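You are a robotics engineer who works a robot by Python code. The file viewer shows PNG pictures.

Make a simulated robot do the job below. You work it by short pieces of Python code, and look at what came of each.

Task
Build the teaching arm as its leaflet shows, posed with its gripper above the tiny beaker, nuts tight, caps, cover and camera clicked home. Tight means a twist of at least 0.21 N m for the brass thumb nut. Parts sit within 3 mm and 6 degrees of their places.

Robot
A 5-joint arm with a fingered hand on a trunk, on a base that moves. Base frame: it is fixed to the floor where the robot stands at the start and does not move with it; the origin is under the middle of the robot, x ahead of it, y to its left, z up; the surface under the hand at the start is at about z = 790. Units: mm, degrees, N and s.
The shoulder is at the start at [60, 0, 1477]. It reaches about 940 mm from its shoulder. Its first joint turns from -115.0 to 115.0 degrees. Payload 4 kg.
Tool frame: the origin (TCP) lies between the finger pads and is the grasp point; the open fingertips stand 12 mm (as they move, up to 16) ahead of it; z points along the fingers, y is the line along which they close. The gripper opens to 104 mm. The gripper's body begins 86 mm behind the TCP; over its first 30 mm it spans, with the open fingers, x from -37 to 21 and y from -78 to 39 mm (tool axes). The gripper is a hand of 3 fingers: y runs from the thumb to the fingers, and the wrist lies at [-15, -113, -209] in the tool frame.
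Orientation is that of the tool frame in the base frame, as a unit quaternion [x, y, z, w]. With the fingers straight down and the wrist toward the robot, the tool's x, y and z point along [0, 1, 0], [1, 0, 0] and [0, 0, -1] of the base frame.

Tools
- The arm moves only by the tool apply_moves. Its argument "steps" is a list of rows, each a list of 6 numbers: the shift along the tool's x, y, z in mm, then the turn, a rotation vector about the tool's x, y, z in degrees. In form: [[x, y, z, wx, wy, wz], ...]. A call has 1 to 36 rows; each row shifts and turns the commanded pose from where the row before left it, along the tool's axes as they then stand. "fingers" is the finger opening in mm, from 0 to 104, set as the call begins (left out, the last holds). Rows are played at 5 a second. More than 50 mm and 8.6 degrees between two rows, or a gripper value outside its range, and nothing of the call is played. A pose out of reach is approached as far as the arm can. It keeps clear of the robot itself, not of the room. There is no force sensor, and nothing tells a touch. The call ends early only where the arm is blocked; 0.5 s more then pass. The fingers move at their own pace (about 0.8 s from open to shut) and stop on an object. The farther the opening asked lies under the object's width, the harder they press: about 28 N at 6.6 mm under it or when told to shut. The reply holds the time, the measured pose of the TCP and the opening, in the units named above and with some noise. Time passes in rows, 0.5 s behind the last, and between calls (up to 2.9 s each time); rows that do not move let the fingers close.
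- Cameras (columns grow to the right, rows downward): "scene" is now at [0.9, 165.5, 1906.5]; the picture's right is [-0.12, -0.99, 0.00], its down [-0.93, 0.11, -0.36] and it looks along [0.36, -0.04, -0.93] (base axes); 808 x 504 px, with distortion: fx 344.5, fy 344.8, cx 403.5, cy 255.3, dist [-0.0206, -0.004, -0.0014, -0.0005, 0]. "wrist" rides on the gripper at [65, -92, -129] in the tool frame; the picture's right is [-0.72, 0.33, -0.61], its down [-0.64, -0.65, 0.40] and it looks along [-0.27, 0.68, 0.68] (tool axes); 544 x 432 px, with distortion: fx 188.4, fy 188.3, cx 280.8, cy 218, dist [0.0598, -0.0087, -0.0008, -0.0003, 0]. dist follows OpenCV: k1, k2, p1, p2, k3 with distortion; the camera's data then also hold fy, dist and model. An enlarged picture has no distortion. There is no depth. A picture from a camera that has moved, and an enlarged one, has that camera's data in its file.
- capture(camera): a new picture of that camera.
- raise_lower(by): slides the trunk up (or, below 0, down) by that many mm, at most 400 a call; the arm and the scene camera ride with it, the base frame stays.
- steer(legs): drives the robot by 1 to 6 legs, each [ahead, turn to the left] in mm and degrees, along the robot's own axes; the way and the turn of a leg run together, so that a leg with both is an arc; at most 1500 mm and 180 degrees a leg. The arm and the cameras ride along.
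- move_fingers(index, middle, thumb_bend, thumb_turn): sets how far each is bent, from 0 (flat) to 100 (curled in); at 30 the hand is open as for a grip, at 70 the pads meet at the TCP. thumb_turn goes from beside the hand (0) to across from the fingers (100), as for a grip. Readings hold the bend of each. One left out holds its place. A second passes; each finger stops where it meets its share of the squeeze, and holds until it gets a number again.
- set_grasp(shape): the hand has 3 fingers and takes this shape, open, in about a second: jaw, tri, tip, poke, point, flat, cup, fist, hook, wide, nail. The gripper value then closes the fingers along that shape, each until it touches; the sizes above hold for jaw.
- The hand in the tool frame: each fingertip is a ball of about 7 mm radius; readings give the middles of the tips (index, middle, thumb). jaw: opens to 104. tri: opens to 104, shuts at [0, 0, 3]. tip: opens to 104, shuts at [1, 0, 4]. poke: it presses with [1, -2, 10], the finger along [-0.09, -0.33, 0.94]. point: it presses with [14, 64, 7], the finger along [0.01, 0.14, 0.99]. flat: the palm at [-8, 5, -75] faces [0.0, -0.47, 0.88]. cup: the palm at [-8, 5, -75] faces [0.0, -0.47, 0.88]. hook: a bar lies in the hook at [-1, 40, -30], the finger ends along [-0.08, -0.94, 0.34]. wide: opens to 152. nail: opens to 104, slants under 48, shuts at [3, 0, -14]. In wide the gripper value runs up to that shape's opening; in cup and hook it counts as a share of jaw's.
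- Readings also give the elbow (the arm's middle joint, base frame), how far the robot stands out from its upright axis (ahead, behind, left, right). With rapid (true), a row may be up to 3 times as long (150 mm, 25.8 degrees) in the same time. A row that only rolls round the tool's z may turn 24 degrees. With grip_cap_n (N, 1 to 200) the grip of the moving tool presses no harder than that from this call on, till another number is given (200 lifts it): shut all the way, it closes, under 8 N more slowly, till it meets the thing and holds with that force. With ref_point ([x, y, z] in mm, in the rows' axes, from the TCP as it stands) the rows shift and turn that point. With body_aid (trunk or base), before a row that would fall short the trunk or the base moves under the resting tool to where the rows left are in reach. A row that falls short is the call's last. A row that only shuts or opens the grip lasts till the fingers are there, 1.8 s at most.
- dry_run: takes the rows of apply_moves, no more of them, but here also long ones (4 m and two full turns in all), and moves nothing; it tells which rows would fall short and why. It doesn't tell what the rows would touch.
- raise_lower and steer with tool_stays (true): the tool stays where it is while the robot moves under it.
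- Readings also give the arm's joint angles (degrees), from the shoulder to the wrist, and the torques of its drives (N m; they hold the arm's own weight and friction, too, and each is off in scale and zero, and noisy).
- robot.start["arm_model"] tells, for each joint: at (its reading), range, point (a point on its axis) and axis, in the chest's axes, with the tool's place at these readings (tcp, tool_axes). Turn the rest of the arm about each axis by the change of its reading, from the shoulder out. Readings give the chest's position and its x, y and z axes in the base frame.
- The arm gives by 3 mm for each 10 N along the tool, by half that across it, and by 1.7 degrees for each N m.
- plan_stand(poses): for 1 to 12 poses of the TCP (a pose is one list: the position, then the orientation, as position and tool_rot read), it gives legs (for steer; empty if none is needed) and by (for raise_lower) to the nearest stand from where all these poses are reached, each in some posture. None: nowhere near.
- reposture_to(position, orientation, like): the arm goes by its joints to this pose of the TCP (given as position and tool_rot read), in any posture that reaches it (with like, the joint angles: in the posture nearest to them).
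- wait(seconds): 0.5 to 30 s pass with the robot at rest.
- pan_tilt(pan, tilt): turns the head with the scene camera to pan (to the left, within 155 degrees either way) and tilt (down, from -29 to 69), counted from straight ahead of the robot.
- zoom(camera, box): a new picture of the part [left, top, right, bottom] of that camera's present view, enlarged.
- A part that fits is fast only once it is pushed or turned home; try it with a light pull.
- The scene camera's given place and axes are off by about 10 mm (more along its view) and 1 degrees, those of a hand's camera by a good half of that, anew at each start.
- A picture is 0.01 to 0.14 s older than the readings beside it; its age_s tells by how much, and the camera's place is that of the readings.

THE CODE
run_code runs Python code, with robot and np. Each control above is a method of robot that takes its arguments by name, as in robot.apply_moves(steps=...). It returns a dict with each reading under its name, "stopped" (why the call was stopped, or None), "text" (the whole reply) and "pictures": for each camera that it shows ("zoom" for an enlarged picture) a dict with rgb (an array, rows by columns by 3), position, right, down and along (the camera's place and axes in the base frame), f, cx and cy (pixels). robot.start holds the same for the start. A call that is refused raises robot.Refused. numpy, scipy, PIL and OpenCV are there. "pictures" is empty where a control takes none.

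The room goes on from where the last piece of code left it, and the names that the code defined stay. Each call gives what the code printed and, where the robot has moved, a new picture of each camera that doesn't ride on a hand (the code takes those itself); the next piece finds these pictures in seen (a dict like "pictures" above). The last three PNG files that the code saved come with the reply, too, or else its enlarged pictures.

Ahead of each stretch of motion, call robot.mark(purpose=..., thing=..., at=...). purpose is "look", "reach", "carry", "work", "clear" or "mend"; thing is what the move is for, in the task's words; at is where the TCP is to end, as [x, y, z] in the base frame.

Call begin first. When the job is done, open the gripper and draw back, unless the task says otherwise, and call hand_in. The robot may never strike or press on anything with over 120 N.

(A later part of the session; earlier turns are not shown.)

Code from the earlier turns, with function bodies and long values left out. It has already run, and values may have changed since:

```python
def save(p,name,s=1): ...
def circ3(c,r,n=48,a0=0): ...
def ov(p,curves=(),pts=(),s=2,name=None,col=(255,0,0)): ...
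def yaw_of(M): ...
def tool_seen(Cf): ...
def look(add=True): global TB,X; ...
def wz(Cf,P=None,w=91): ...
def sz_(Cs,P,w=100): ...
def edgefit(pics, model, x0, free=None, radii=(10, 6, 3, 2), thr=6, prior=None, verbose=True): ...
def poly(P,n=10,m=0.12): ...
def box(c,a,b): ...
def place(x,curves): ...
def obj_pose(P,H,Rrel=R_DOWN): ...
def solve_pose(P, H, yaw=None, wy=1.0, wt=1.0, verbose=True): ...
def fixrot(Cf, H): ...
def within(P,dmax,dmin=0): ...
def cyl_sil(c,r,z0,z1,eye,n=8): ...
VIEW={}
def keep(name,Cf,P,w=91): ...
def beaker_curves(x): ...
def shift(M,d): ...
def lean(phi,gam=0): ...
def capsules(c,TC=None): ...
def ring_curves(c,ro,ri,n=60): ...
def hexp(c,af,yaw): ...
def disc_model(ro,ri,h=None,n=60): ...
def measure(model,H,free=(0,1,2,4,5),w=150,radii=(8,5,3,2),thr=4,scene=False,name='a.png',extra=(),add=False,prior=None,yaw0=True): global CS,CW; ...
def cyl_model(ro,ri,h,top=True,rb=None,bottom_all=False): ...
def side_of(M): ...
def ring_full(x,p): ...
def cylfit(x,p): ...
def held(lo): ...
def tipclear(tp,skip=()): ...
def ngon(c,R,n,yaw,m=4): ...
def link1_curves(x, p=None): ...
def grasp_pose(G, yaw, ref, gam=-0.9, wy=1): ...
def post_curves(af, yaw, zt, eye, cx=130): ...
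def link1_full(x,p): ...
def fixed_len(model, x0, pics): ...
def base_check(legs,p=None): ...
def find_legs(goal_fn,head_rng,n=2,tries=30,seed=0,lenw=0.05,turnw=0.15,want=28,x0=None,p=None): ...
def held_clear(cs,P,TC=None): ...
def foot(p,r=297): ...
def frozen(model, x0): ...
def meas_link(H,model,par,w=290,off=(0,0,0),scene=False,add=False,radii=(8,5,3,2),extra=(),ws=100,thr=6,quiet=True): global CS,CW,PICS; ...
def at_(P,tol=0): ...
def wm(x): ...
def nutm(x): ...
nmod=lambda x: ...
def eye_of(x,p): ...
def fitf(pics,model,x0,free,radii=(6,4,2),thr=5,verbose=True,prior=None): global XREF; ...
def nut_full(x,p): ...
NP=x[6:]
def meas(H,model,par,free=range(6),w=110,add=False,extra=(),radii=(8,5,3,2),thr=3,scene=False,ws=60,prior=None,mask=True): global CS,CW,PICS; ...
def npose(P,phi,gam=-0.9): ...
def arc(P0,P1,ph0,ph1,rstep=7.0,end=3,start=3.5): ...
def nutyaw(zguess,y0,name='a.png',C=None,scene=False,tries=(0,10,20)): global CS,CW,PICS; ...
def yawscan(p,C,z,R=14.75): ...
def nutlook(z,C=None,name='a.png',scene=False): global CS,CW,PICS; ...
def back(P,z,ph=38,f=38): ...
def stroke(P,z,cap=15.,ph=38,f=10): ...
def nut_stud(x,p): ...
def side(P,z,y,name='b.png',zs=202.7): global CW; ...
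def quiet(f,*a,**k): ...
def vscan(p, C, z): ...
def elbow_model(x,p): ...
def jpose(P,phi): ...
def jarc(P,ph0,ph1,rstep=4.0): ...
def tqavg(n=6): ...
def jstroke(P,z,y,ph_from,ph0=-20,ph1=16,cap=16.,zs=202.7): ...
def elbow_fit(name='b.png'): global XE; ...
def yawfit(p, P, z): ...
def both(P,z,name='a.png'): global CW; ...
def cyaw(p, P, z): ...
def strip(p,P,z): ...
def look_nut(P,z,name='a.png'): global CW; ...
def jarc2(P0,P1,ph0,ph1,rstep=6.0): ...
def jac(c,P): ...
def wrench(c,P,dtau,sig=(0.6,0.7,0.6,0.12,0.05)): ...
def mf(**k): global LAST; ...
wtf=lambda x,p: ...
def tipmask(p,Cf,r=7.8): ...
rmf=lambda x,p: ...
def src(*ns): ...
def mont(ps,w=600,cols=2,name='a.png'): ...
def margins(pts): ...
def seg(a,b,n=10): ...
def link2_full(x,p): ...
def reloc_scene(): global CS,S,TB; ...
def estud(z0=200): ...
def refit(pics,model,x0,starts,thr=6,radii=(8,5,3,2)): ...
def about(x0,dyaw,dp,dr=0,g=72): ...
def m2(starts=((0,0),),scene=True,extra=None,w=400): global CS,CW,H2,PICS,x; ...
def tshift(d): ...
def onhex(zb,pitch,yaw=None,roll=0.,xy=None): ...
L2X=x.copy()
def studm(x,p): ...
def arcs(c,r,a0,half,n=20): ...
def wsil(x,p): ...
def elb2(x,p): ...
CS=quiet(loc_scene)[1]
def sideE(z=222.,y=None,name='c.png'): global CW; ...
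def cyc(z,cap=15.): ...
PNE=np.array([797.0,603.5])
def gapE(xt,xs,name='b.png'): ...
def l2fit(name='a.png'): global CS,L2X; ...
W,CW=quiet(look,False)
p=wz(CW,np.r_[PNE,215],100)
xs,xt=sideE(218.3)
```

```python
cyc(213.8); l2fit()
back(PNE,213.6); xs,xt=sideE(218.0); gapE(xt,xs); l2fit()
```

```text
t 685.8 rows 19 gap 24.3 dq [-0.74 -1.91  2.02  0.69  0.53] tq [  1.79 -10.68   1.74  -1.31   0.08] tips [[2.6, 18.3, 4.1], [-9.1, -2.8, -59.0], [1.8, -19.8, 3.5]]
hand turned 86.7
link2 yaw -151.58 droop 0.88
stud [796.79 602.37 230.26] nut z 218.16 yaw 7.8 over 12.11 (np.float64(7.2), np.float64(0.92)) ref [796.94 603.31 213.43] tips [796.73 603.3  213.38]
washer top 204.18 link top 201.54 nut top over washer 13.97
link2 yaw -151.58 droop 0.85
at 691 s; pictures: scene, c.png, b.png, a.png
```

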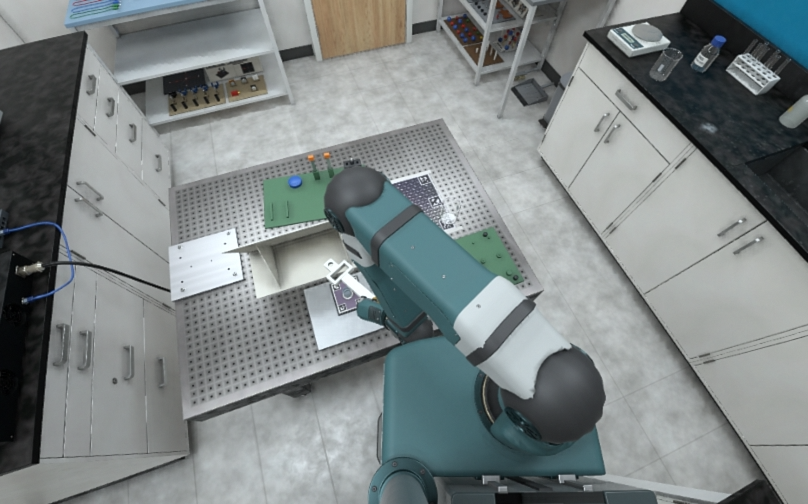

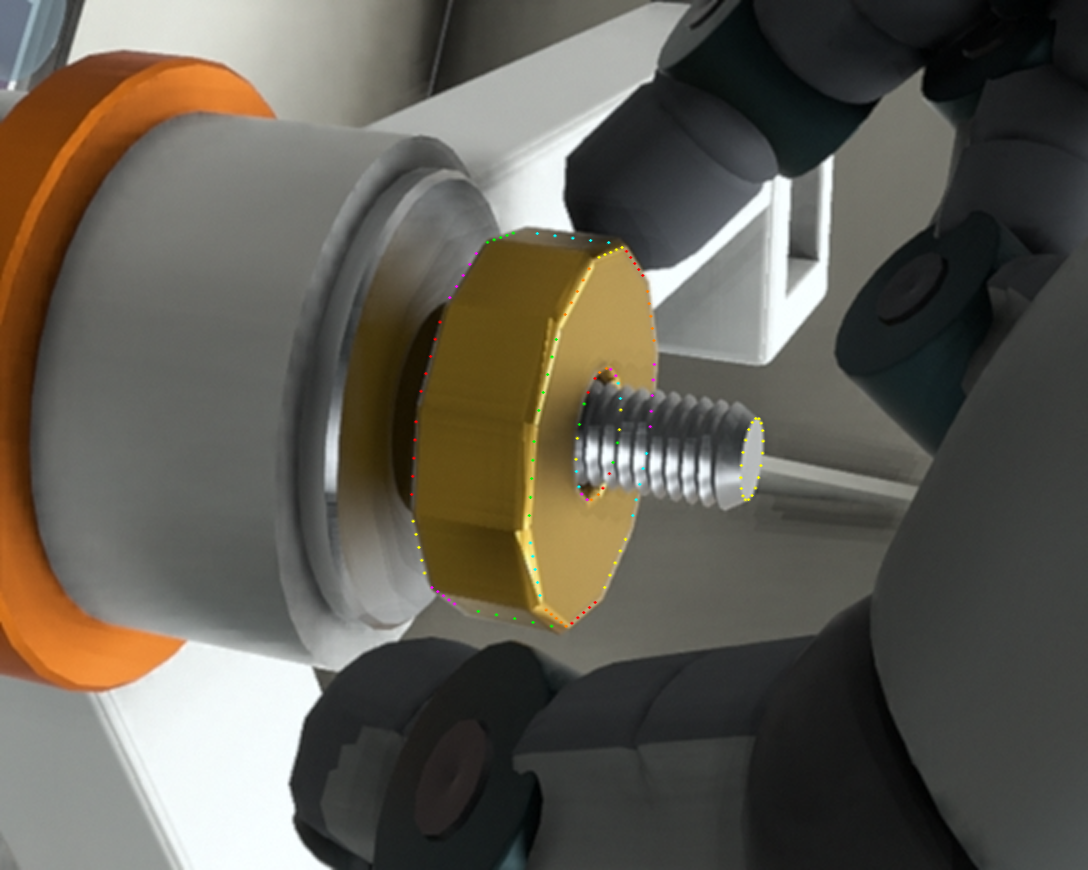

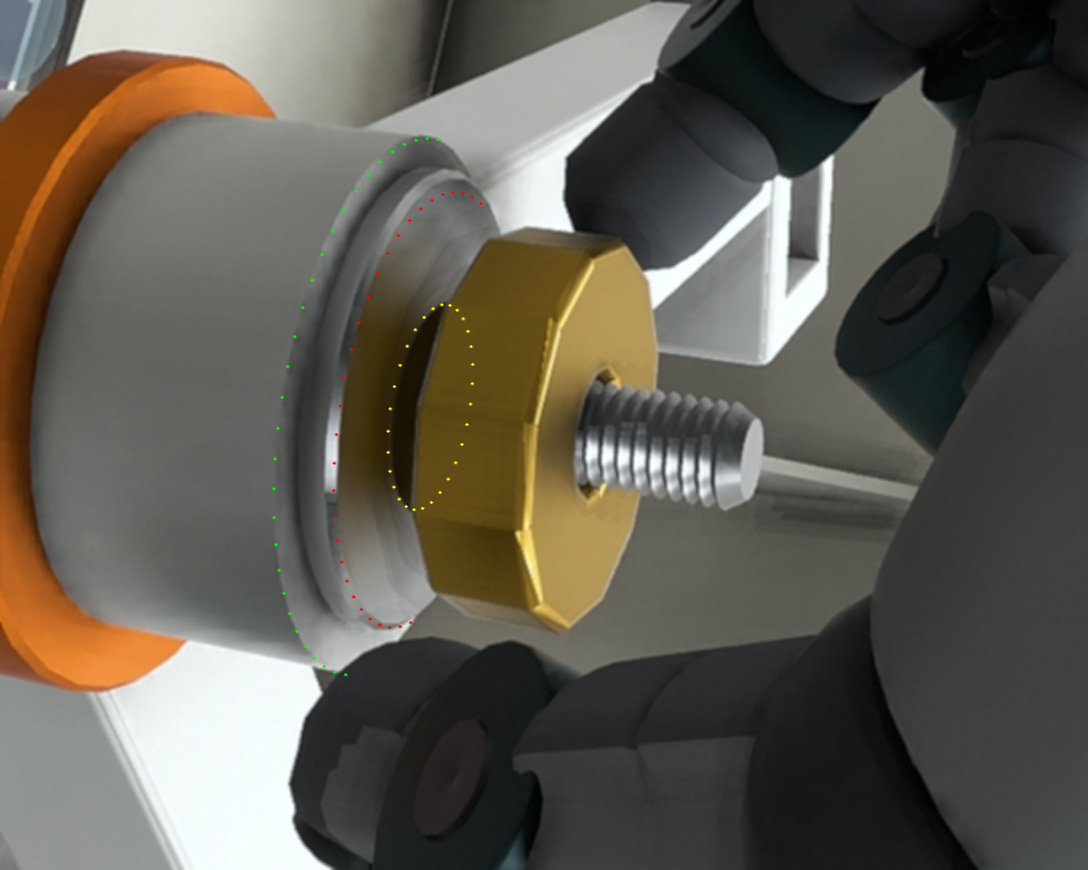

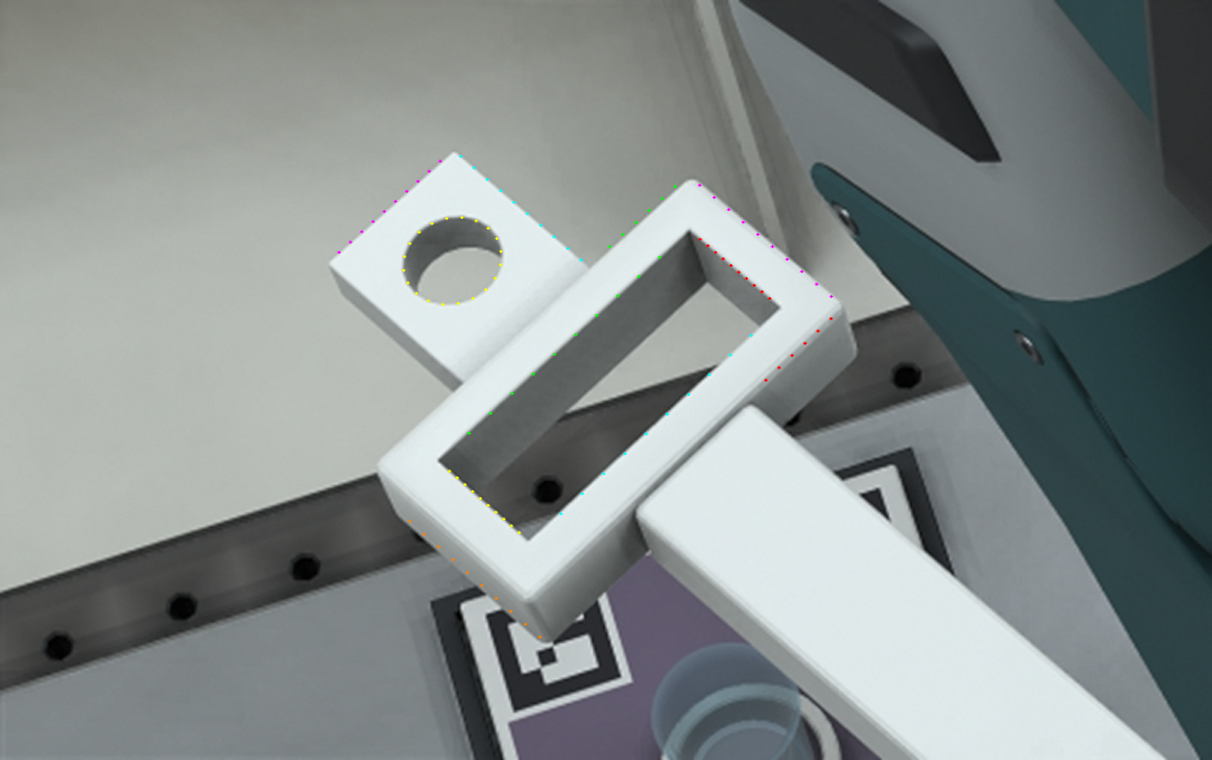

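```python
PNE=np.array([796.8,603.0])
cyc(213.6)
back(PNE,213.4); xs,xt=sideE(217.8); gapE(xt,xs); l2fit()
```

```text
t 696.2 rows 19 gap 23.6 dq [-0.7  -1.89  2.14  0.45  0.63] tq [  1.18 -10.4    2.27  -1.04   0.02] tips [[0.2, 18.5, 2.8], [-8.0, -2.3, -58.8], [0.2, -19.3, 2.4]]
hand turned 86.7
stud [795.33 602.91 229.81] nut z 217.04 yaw 7.9 over 12.77 (np.float64(7.2), np.float64(0.86)) ref [797.49 603.49 213.21] tips [797.45 603.57 213.46]
washer top 206.06 link top 201.32 nut top over washer 10.98
link2 yaw -151.54 droop 1.03
at 701 s; pictures: scene, c.png, b.png, a.png
```

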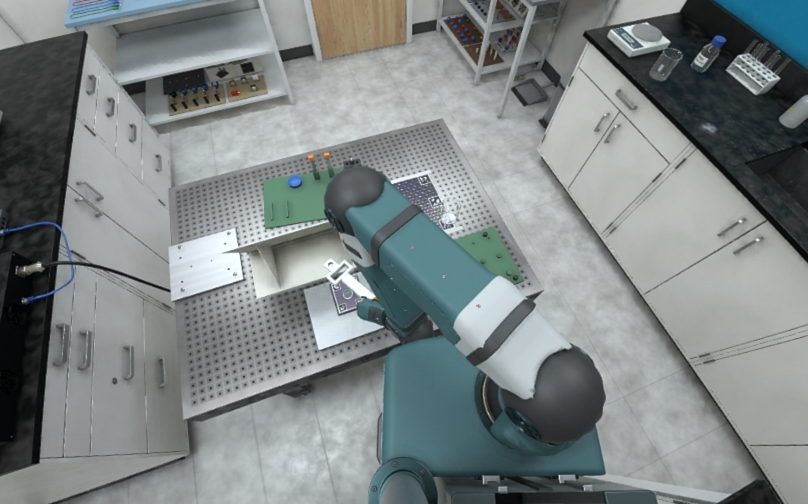

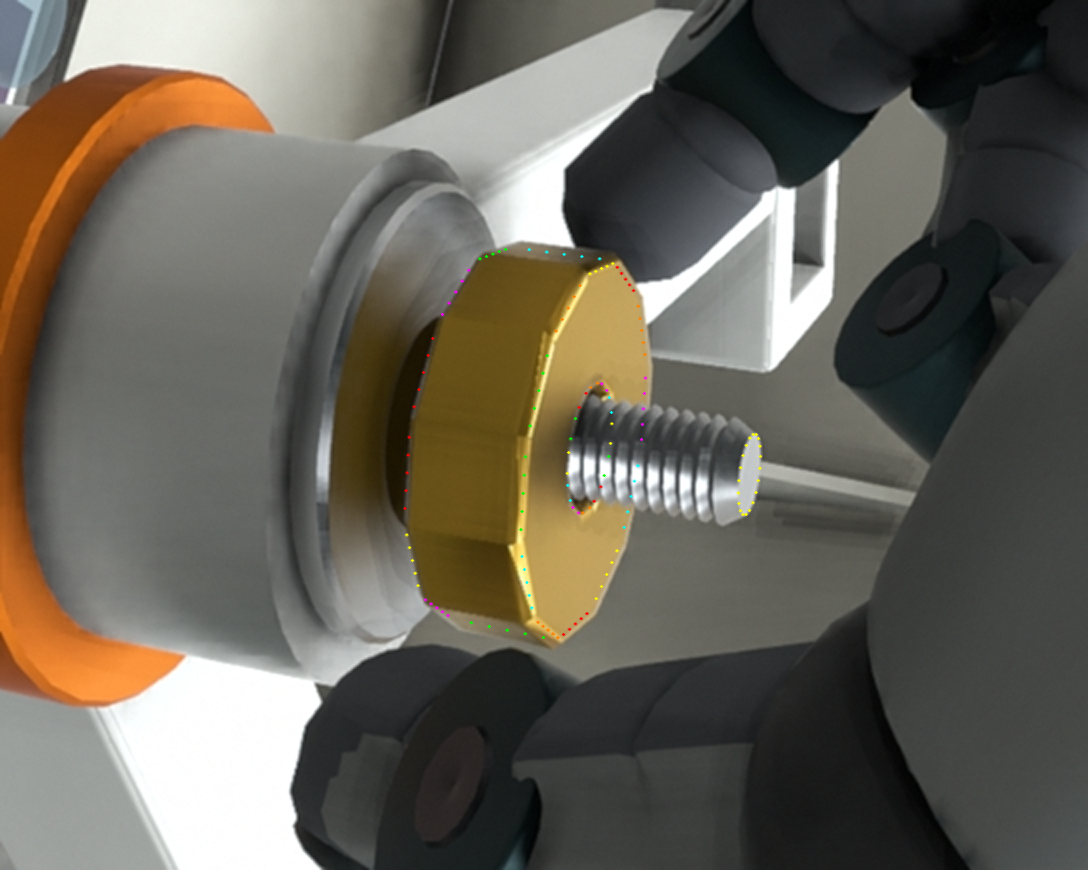

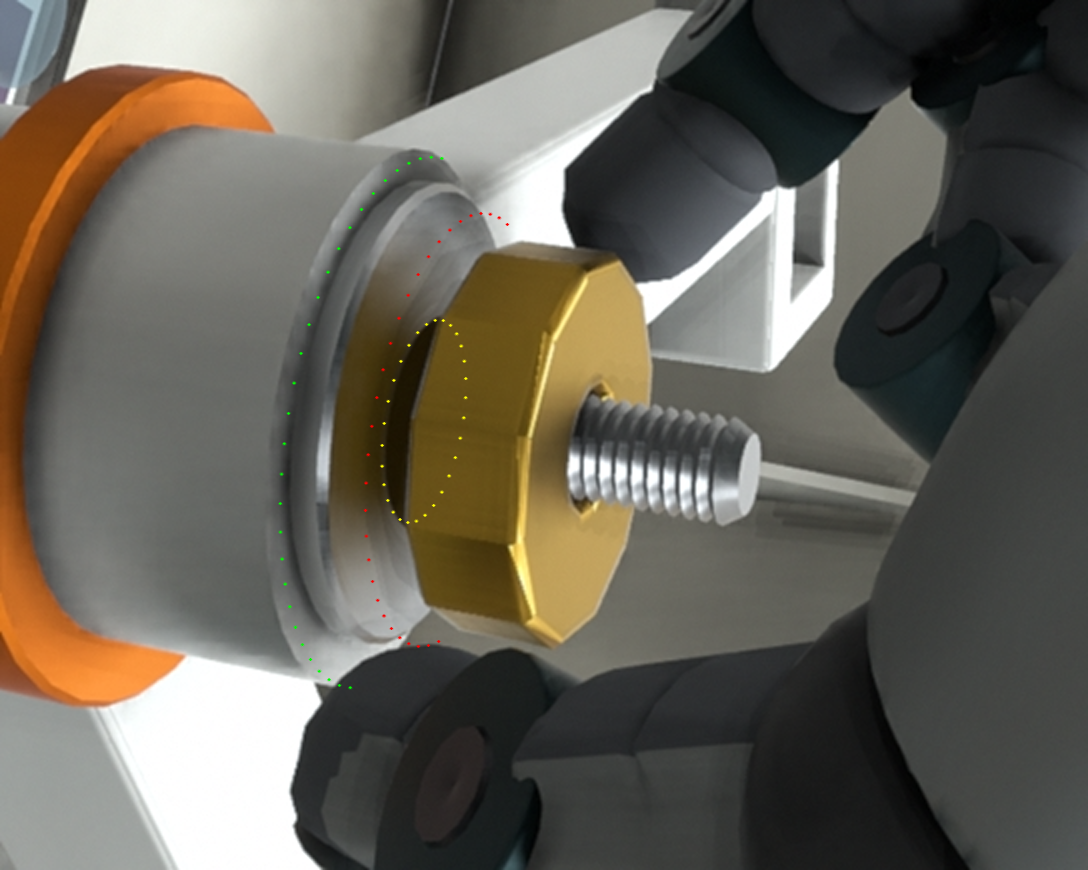

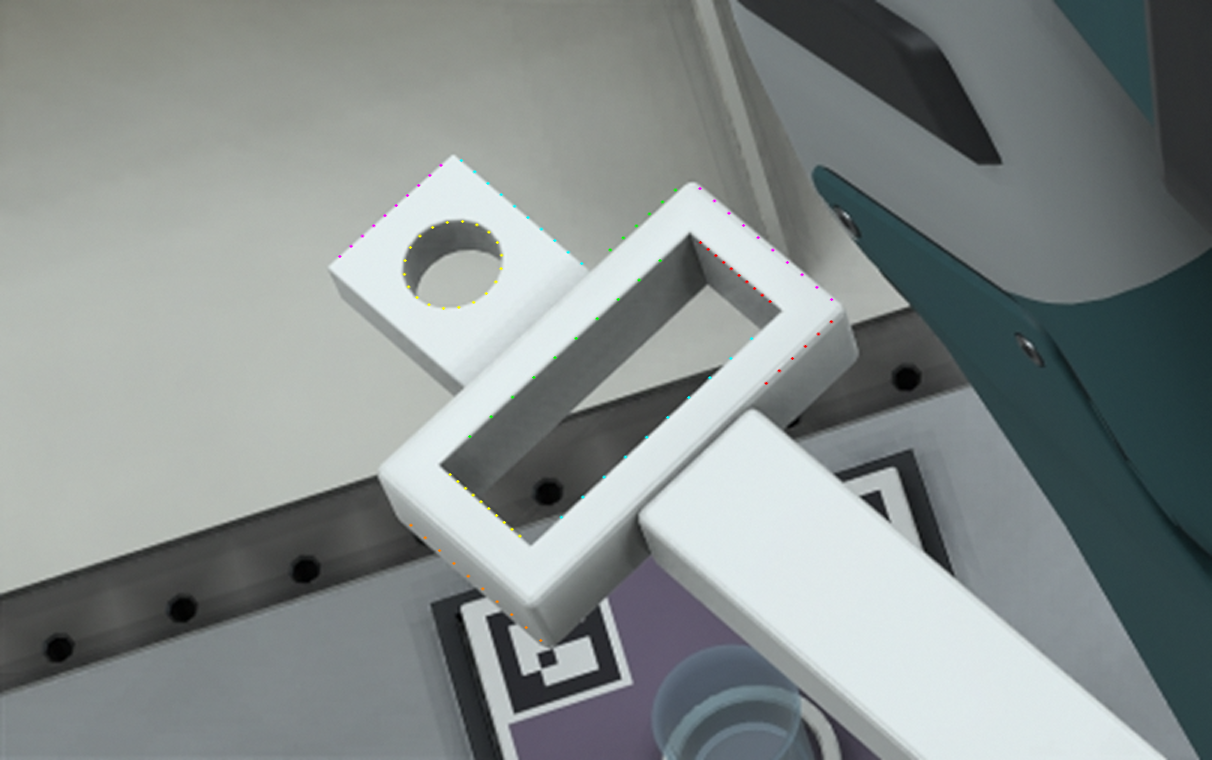

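```python
def l2two(name='a.png'):
    global L2X
    pw=wz(CW,place(L2X[:6],[[100,0,-5]])[0],170); ps=sz_(CS,place(L2X[:6],[[110,0,0]])[0],100)
    def m(x,p):
        eye=eye_of(x,p); s=np.sign(eye[1]); af,Rb,wb,zb,sx,ix,iy,ox,oy,zf,cx,rc,zt,tw,tx,z0=x[6:22]
        if np.linalg.norm(eye)>500: return link2_full(x,p)[6:]
        return place(x[:6],poly(box([sx,0,zf],ix,iy),10)+[seg([sx-ox/2,-30,z0],[sx-ox/2,-16,z0]),seg([sx-ox/2,16,z0],[sx-ox/2,30,z0]),seg([40,s*wb/2,z0],[120,s*wb/2,z0],20)])
    x0=L2X.copy(); x=edgefit([pw,ps],frozen(m,x0),x0,free=range(6),radii=(8,5,3,2),thr=4,prior=[1,1,1,1,1,1]+[1]*16)
    ov(pw,frozen(m,x)(x,pw),name=name); ov(ps,frozen(m,x)(x,ps),s=1.5,name='b.png'); print(place(x[:6],[[149.6,0,0]]))
l2two()
```

```text
fit [ 797.01  602.03  201.97 -151.68    0.98    0.92   20.06   20.91   25.67   -0.9   149.53   22.59   58.51   38.48   73.     -1.33  191.43    8.46   -9.81
   29.83  207.42  -21.2 ] inl 187 / 255 sd [0.08 0.14 0.26 0.05 0.14 0.11]
[array([665.35, 531.03, 199.58])]
at 701 s; pictures: a.png, b.png
```

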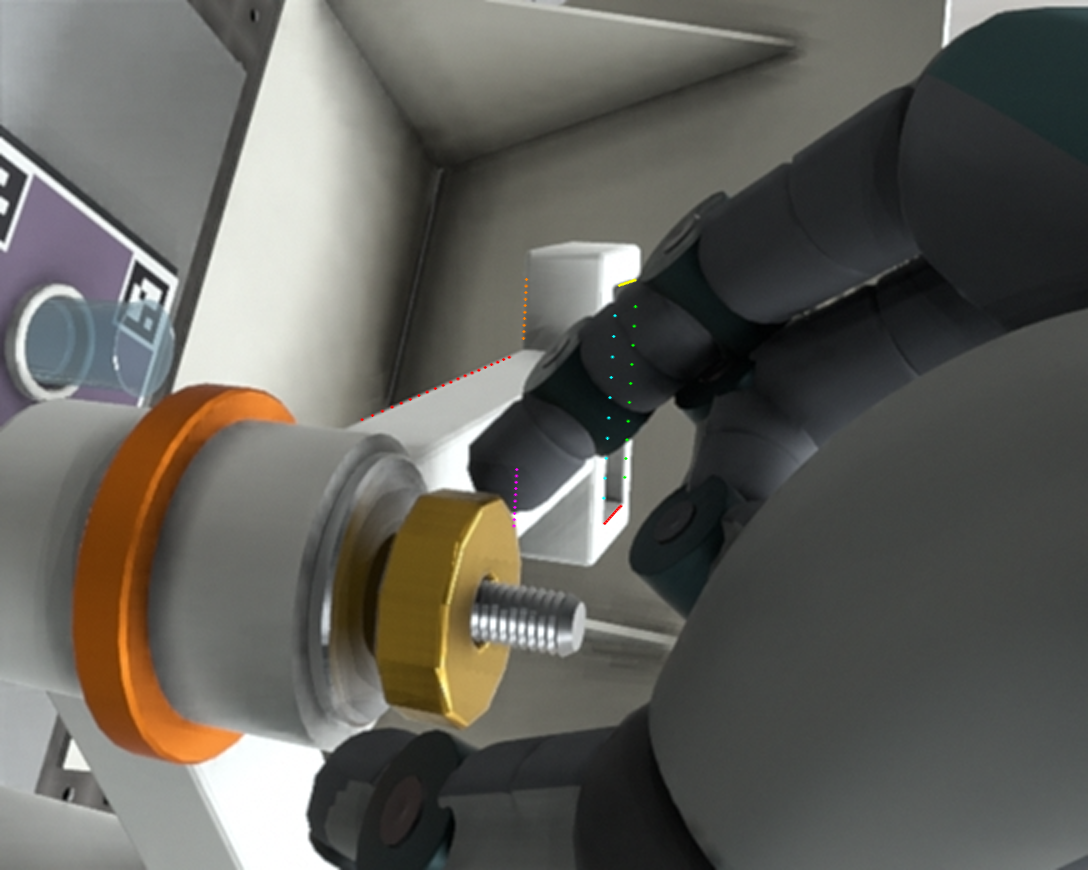

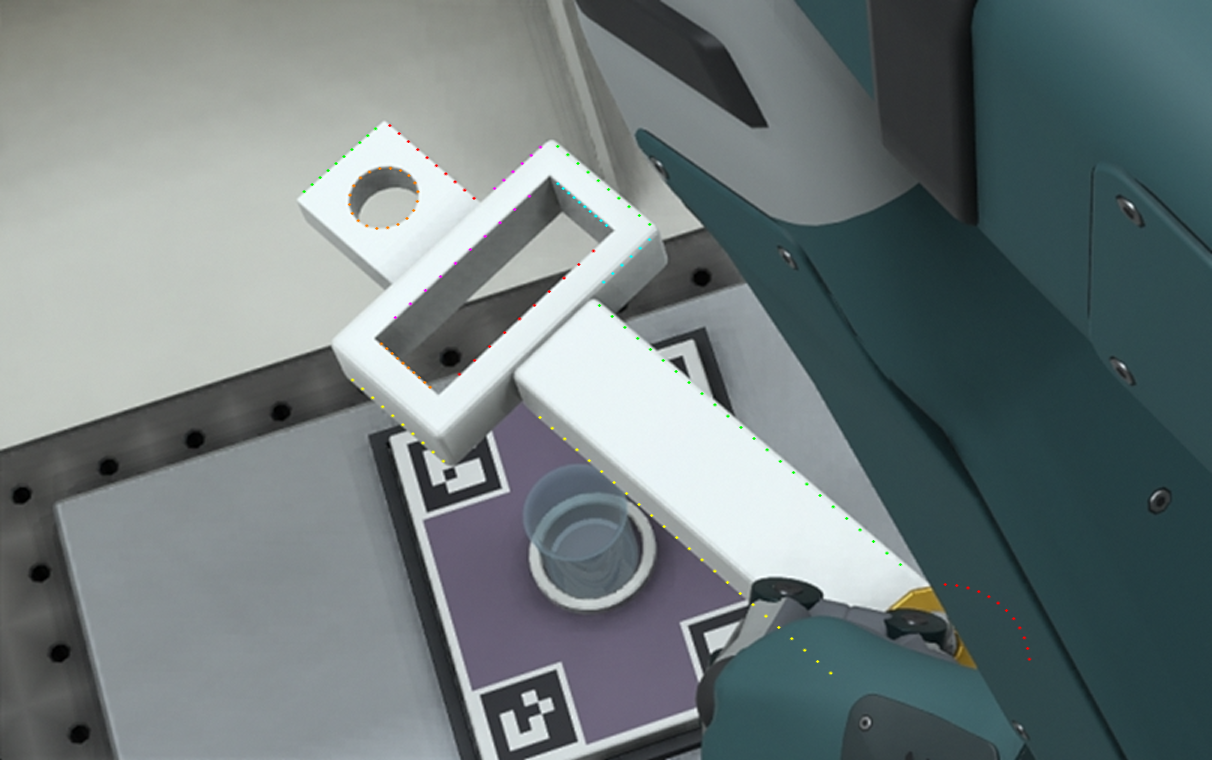

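```python
def overE():
    p=VIEW['nutside'][-1]
    # same depth for every reading, so that they compare
    xt=edgefit([p],lambda x: [circ3(x[:3],3.0,20)],np.r_[796.85,602.9,230.2],free=[1,2],radii=(12,8,5,3),thr=3,verbose=False)
    x=fitf([p],nut_full,np.r_[xt[:2],xs[2],xs[3],0,0,NP],[2,3],radii=(10,8,5,3),thr=3,verbose=False); print('over %.2f'%(xt[2]-x[2]),xt,x[2:4]); return xt[2]-x[2]
overE()
cyc(213.3)
W,CW=quiet(look,False); p=wz(CW,np.r_[PNE,215],100); save(p,'b.png',2); p['mask']=tipmask(p,CW); print(yawscan(p,PNE,217.4))
l2fit()
```

```text
over 12.49 [796.85 603.09 230.19] [217.71   7.14]
t 706.1 rows 19 gap 24.4 dq [-0.75 -1.75  2.14  0.2   0.73] tq [  0.6  -10.89   1.73  -1.39   0.19] tips [[0.1, 18.3, 2.1], [-8.6, -1.6, -59.5], [-0.5, -19.3, 3.4]]
hand turned 86.7
(np.float64(10.0), np.float64(0.25), np.float64(1.71), array([14.69,  0.28, -0.92]), 90)
link2 yaw -151.74 droop -0.02
at 706 s; pictures: scene, b.png, a.png
```

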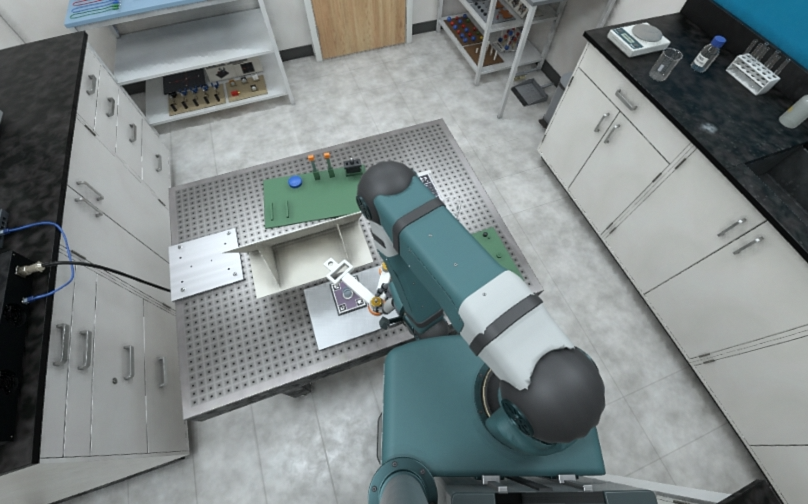

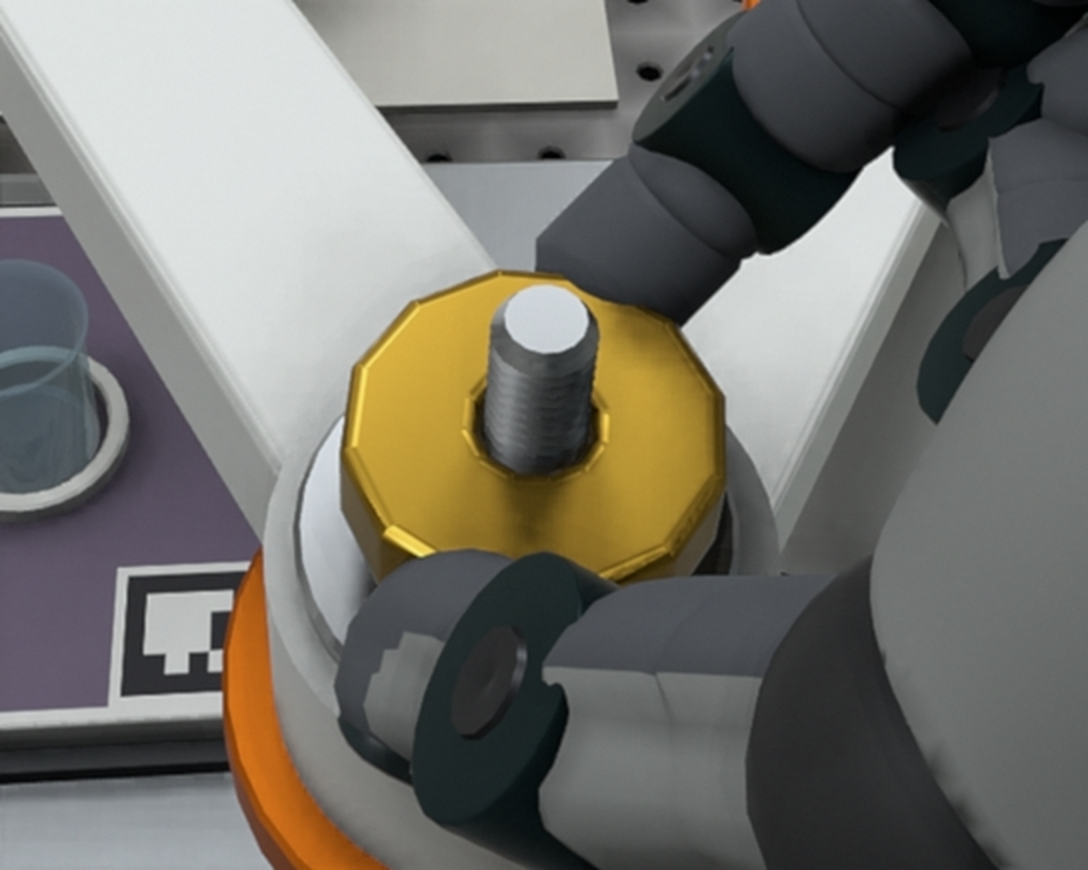

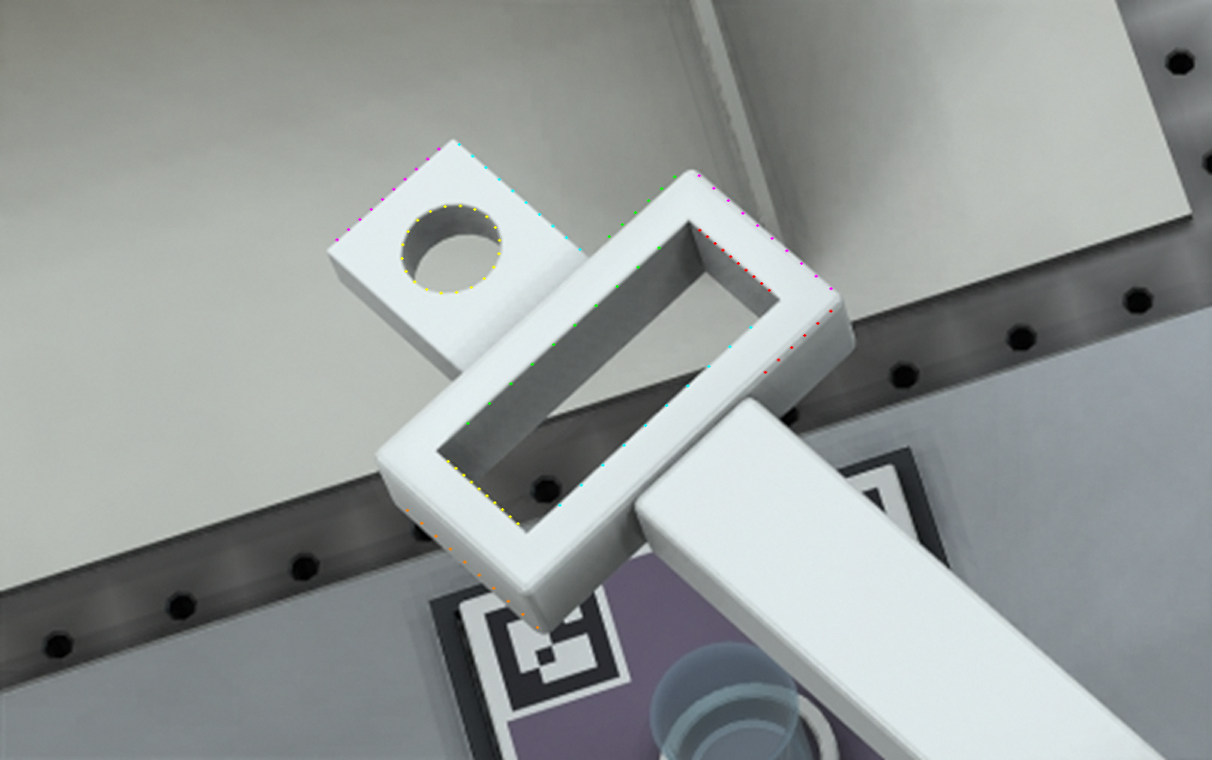

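```python
back(PNE,213.1); xs,xt=sideE(217.5); overE()
PNE=np.array([796.8,(603.0+xt[1])/2])
cyc(213.0,cap=17)
W,CW=quiet(look,False); p=wz(CW,np.r_[PNE,215],100); save(p,'b.png',2); p['mask']=tipmask(p,CW); print(yawscan(p,PNE,217.1))
l2fit()
```

```text
stud [795.12 601.95 229.91] nut z 216.90 yaw 9.0 over 13.01 (np.float64(7.5), np.float64(0.87)) ref [797.26 603.87 213.01] tips [797.8  603.59 213.74]
over 12.61 [796.85 602.18 230.34] [217.74   6.7 ]
t 716.3 rows 19 gap 24.5 dq [-0.75 -1.85  2.3   0.15  0.73] tq [  1.65 -11.58   2.22  -1.62   0.27] tips [[2.1, 17.9, 3.3], [-8.9, -1.2, -58.6], [1.0, -19.1, 3.3]]
hand turned 86.7
(np.float64(9.0), np.float64(0.19), np.float64(1.8), array([14.71,  0.19, -0.37]), 91)
link2 yaw -152.39 droop -0.43
at 716 s; pictures: scene, c.png, b.png, a.png
```

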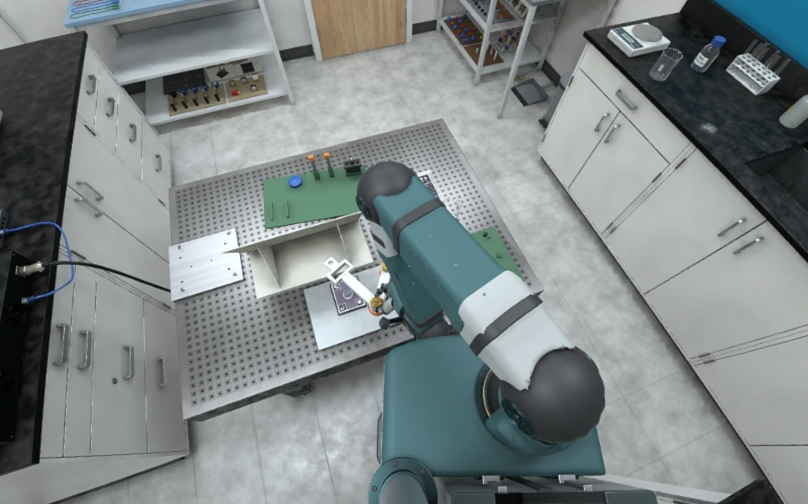

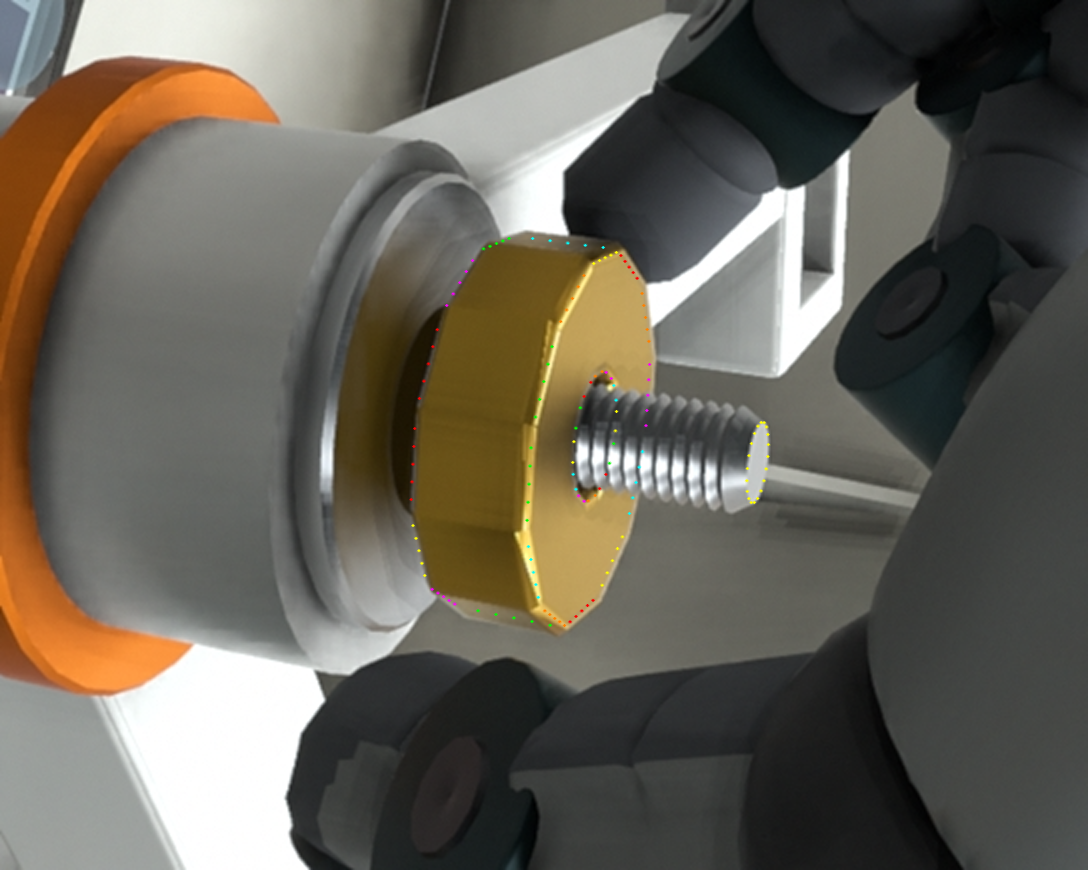

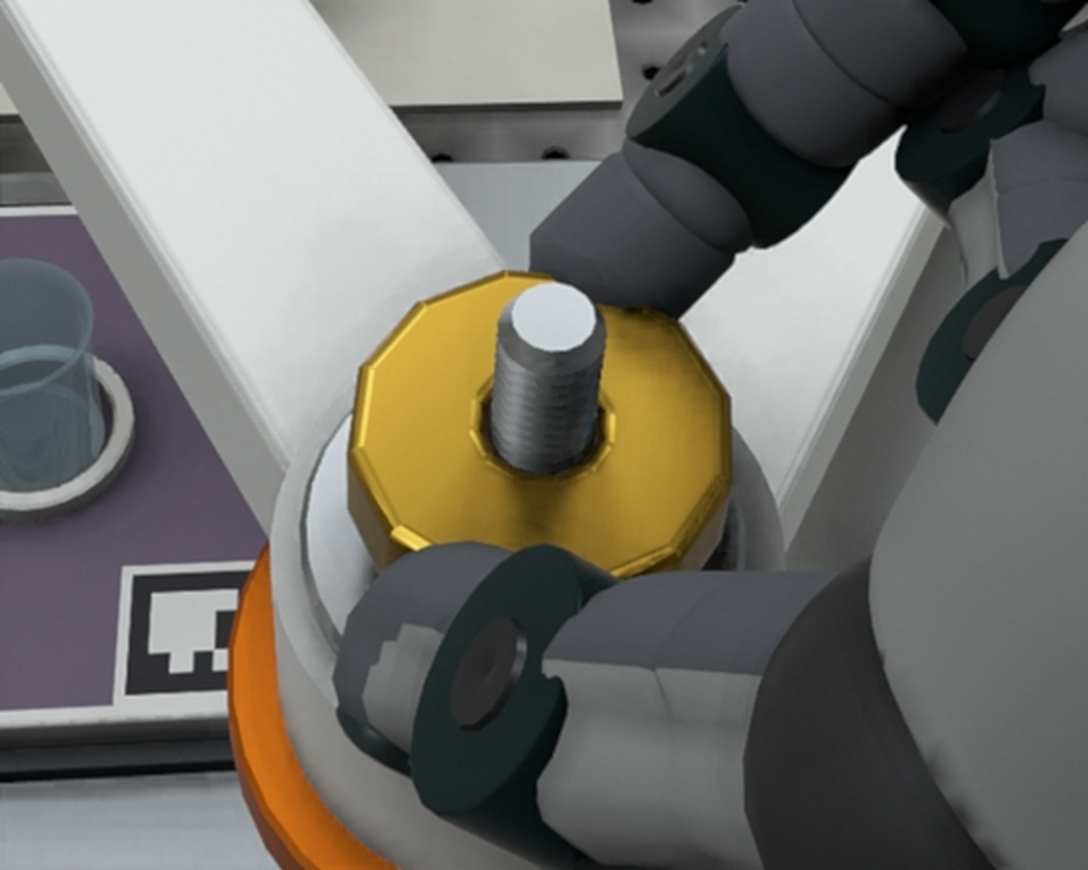

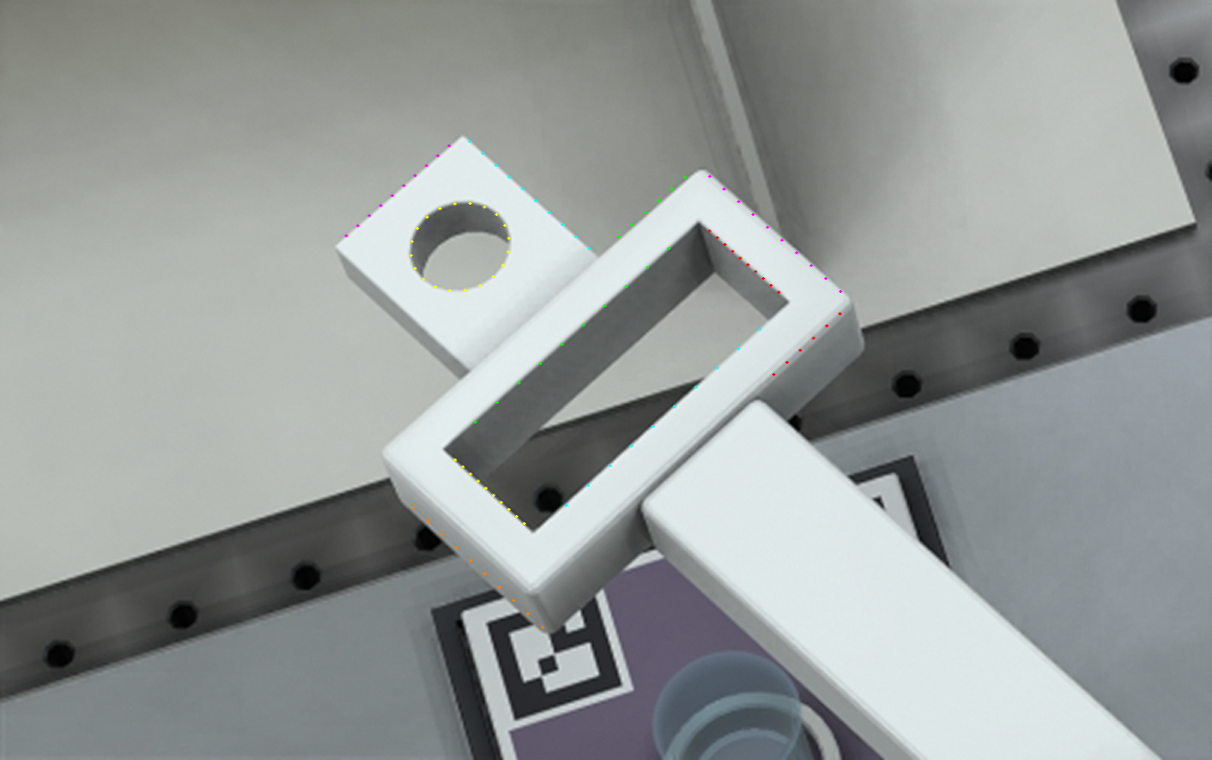

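```python
back(PNE,212.9); xs,xt=sideE(217.3); overE(); l2fit()
```

```text
stud [796.55 602.15 230.27] nut z 217.35 yaw 8.5 over 12.92 (np.float64(7.2), np.float64(0.88)) ref [797.1  603.31 211.51] tips [797.62 602.93 211.53]
over 12.87 [796.85 602.21 230.35] [217.48   7.19]
link2 yaw -152.36 droop -0.43
at 721 s; pictures: scene, c.png, a.png
```

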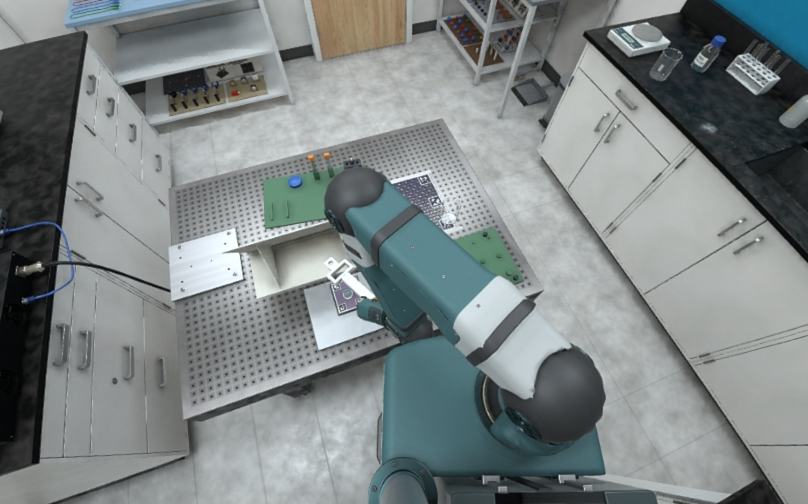

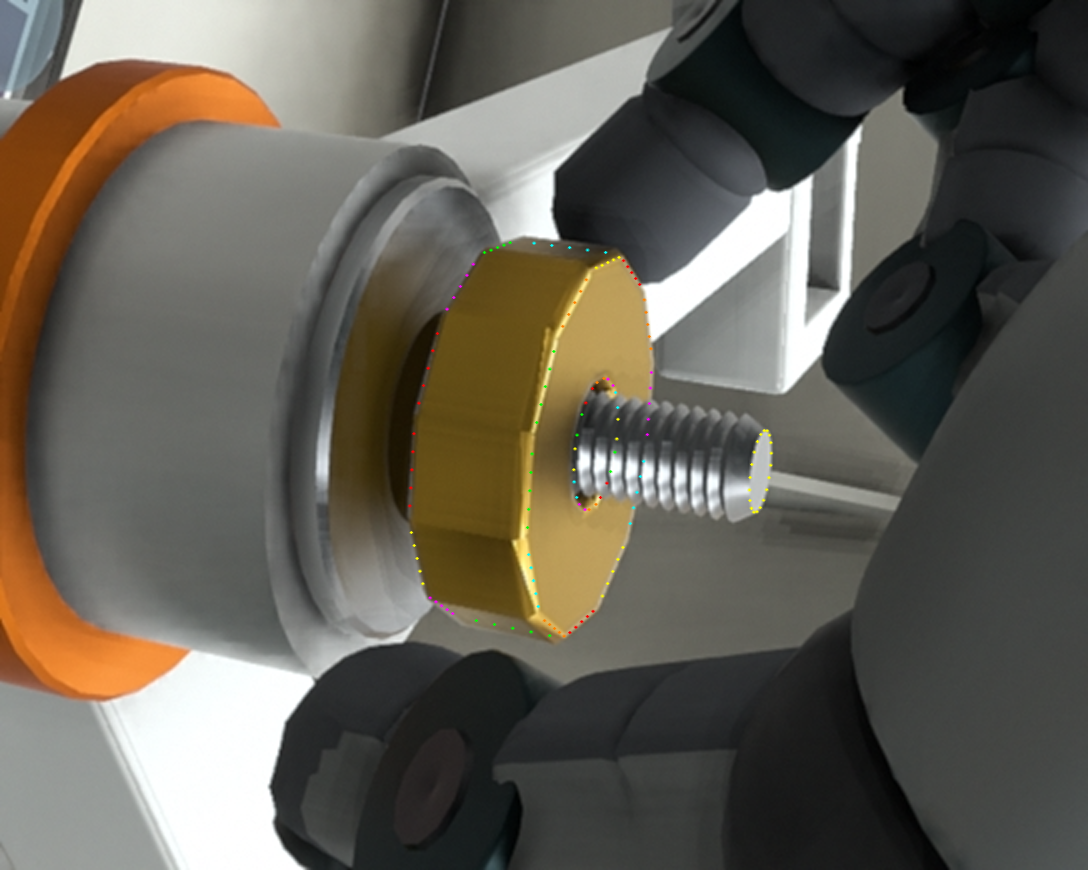

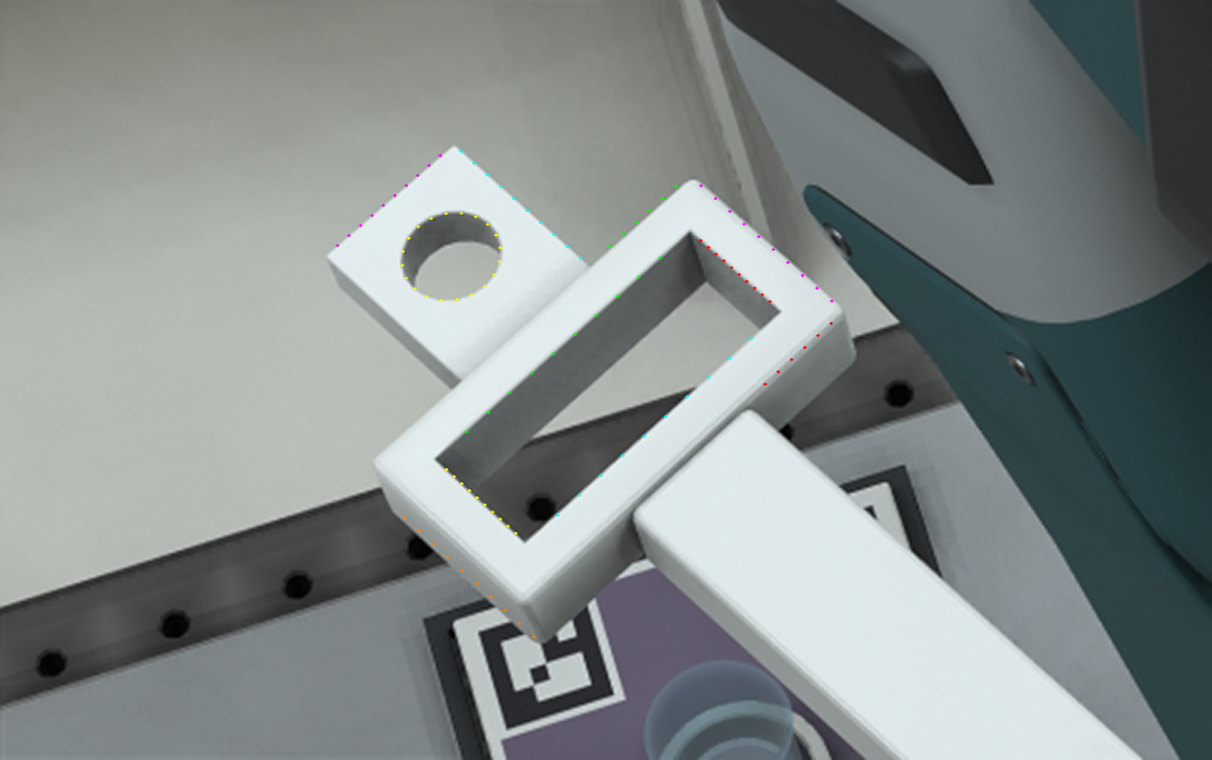

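```python
PNE=np.array([796.7,602.0])
cyc(212.9,cap=17)
W,CW=quiet(look,False); p=wz(CW,np.r_[PNE,215],100); save(p,'b.png',2); p['mask']=tipmask(p,CW); print(yawscan(p,PNE,217.1),yaw_of(tool_seen(CW)))
l2fit()
```

```text
t 726.7 rows 19 gap 22.1 dq [-0.85 -1.94  2.36  0.17  0.93] tq [  1.3  -10.03   3.02  -1.02   0.27] tips [[0.0, 18.8, 4.2], [-8.3, -1.8, -58.9], [-1.7, -19.1, 2.1]]
hand turned 86.7
(np.float64(17.5), np.float64(0.42), np.float64(1.8), array([14.65,  0.78,  0.49]), 91) 156.00004376697026
link2 yaw -153.13 droop -0.18
at 727 s; pictures: scene, b.png, a.png
```

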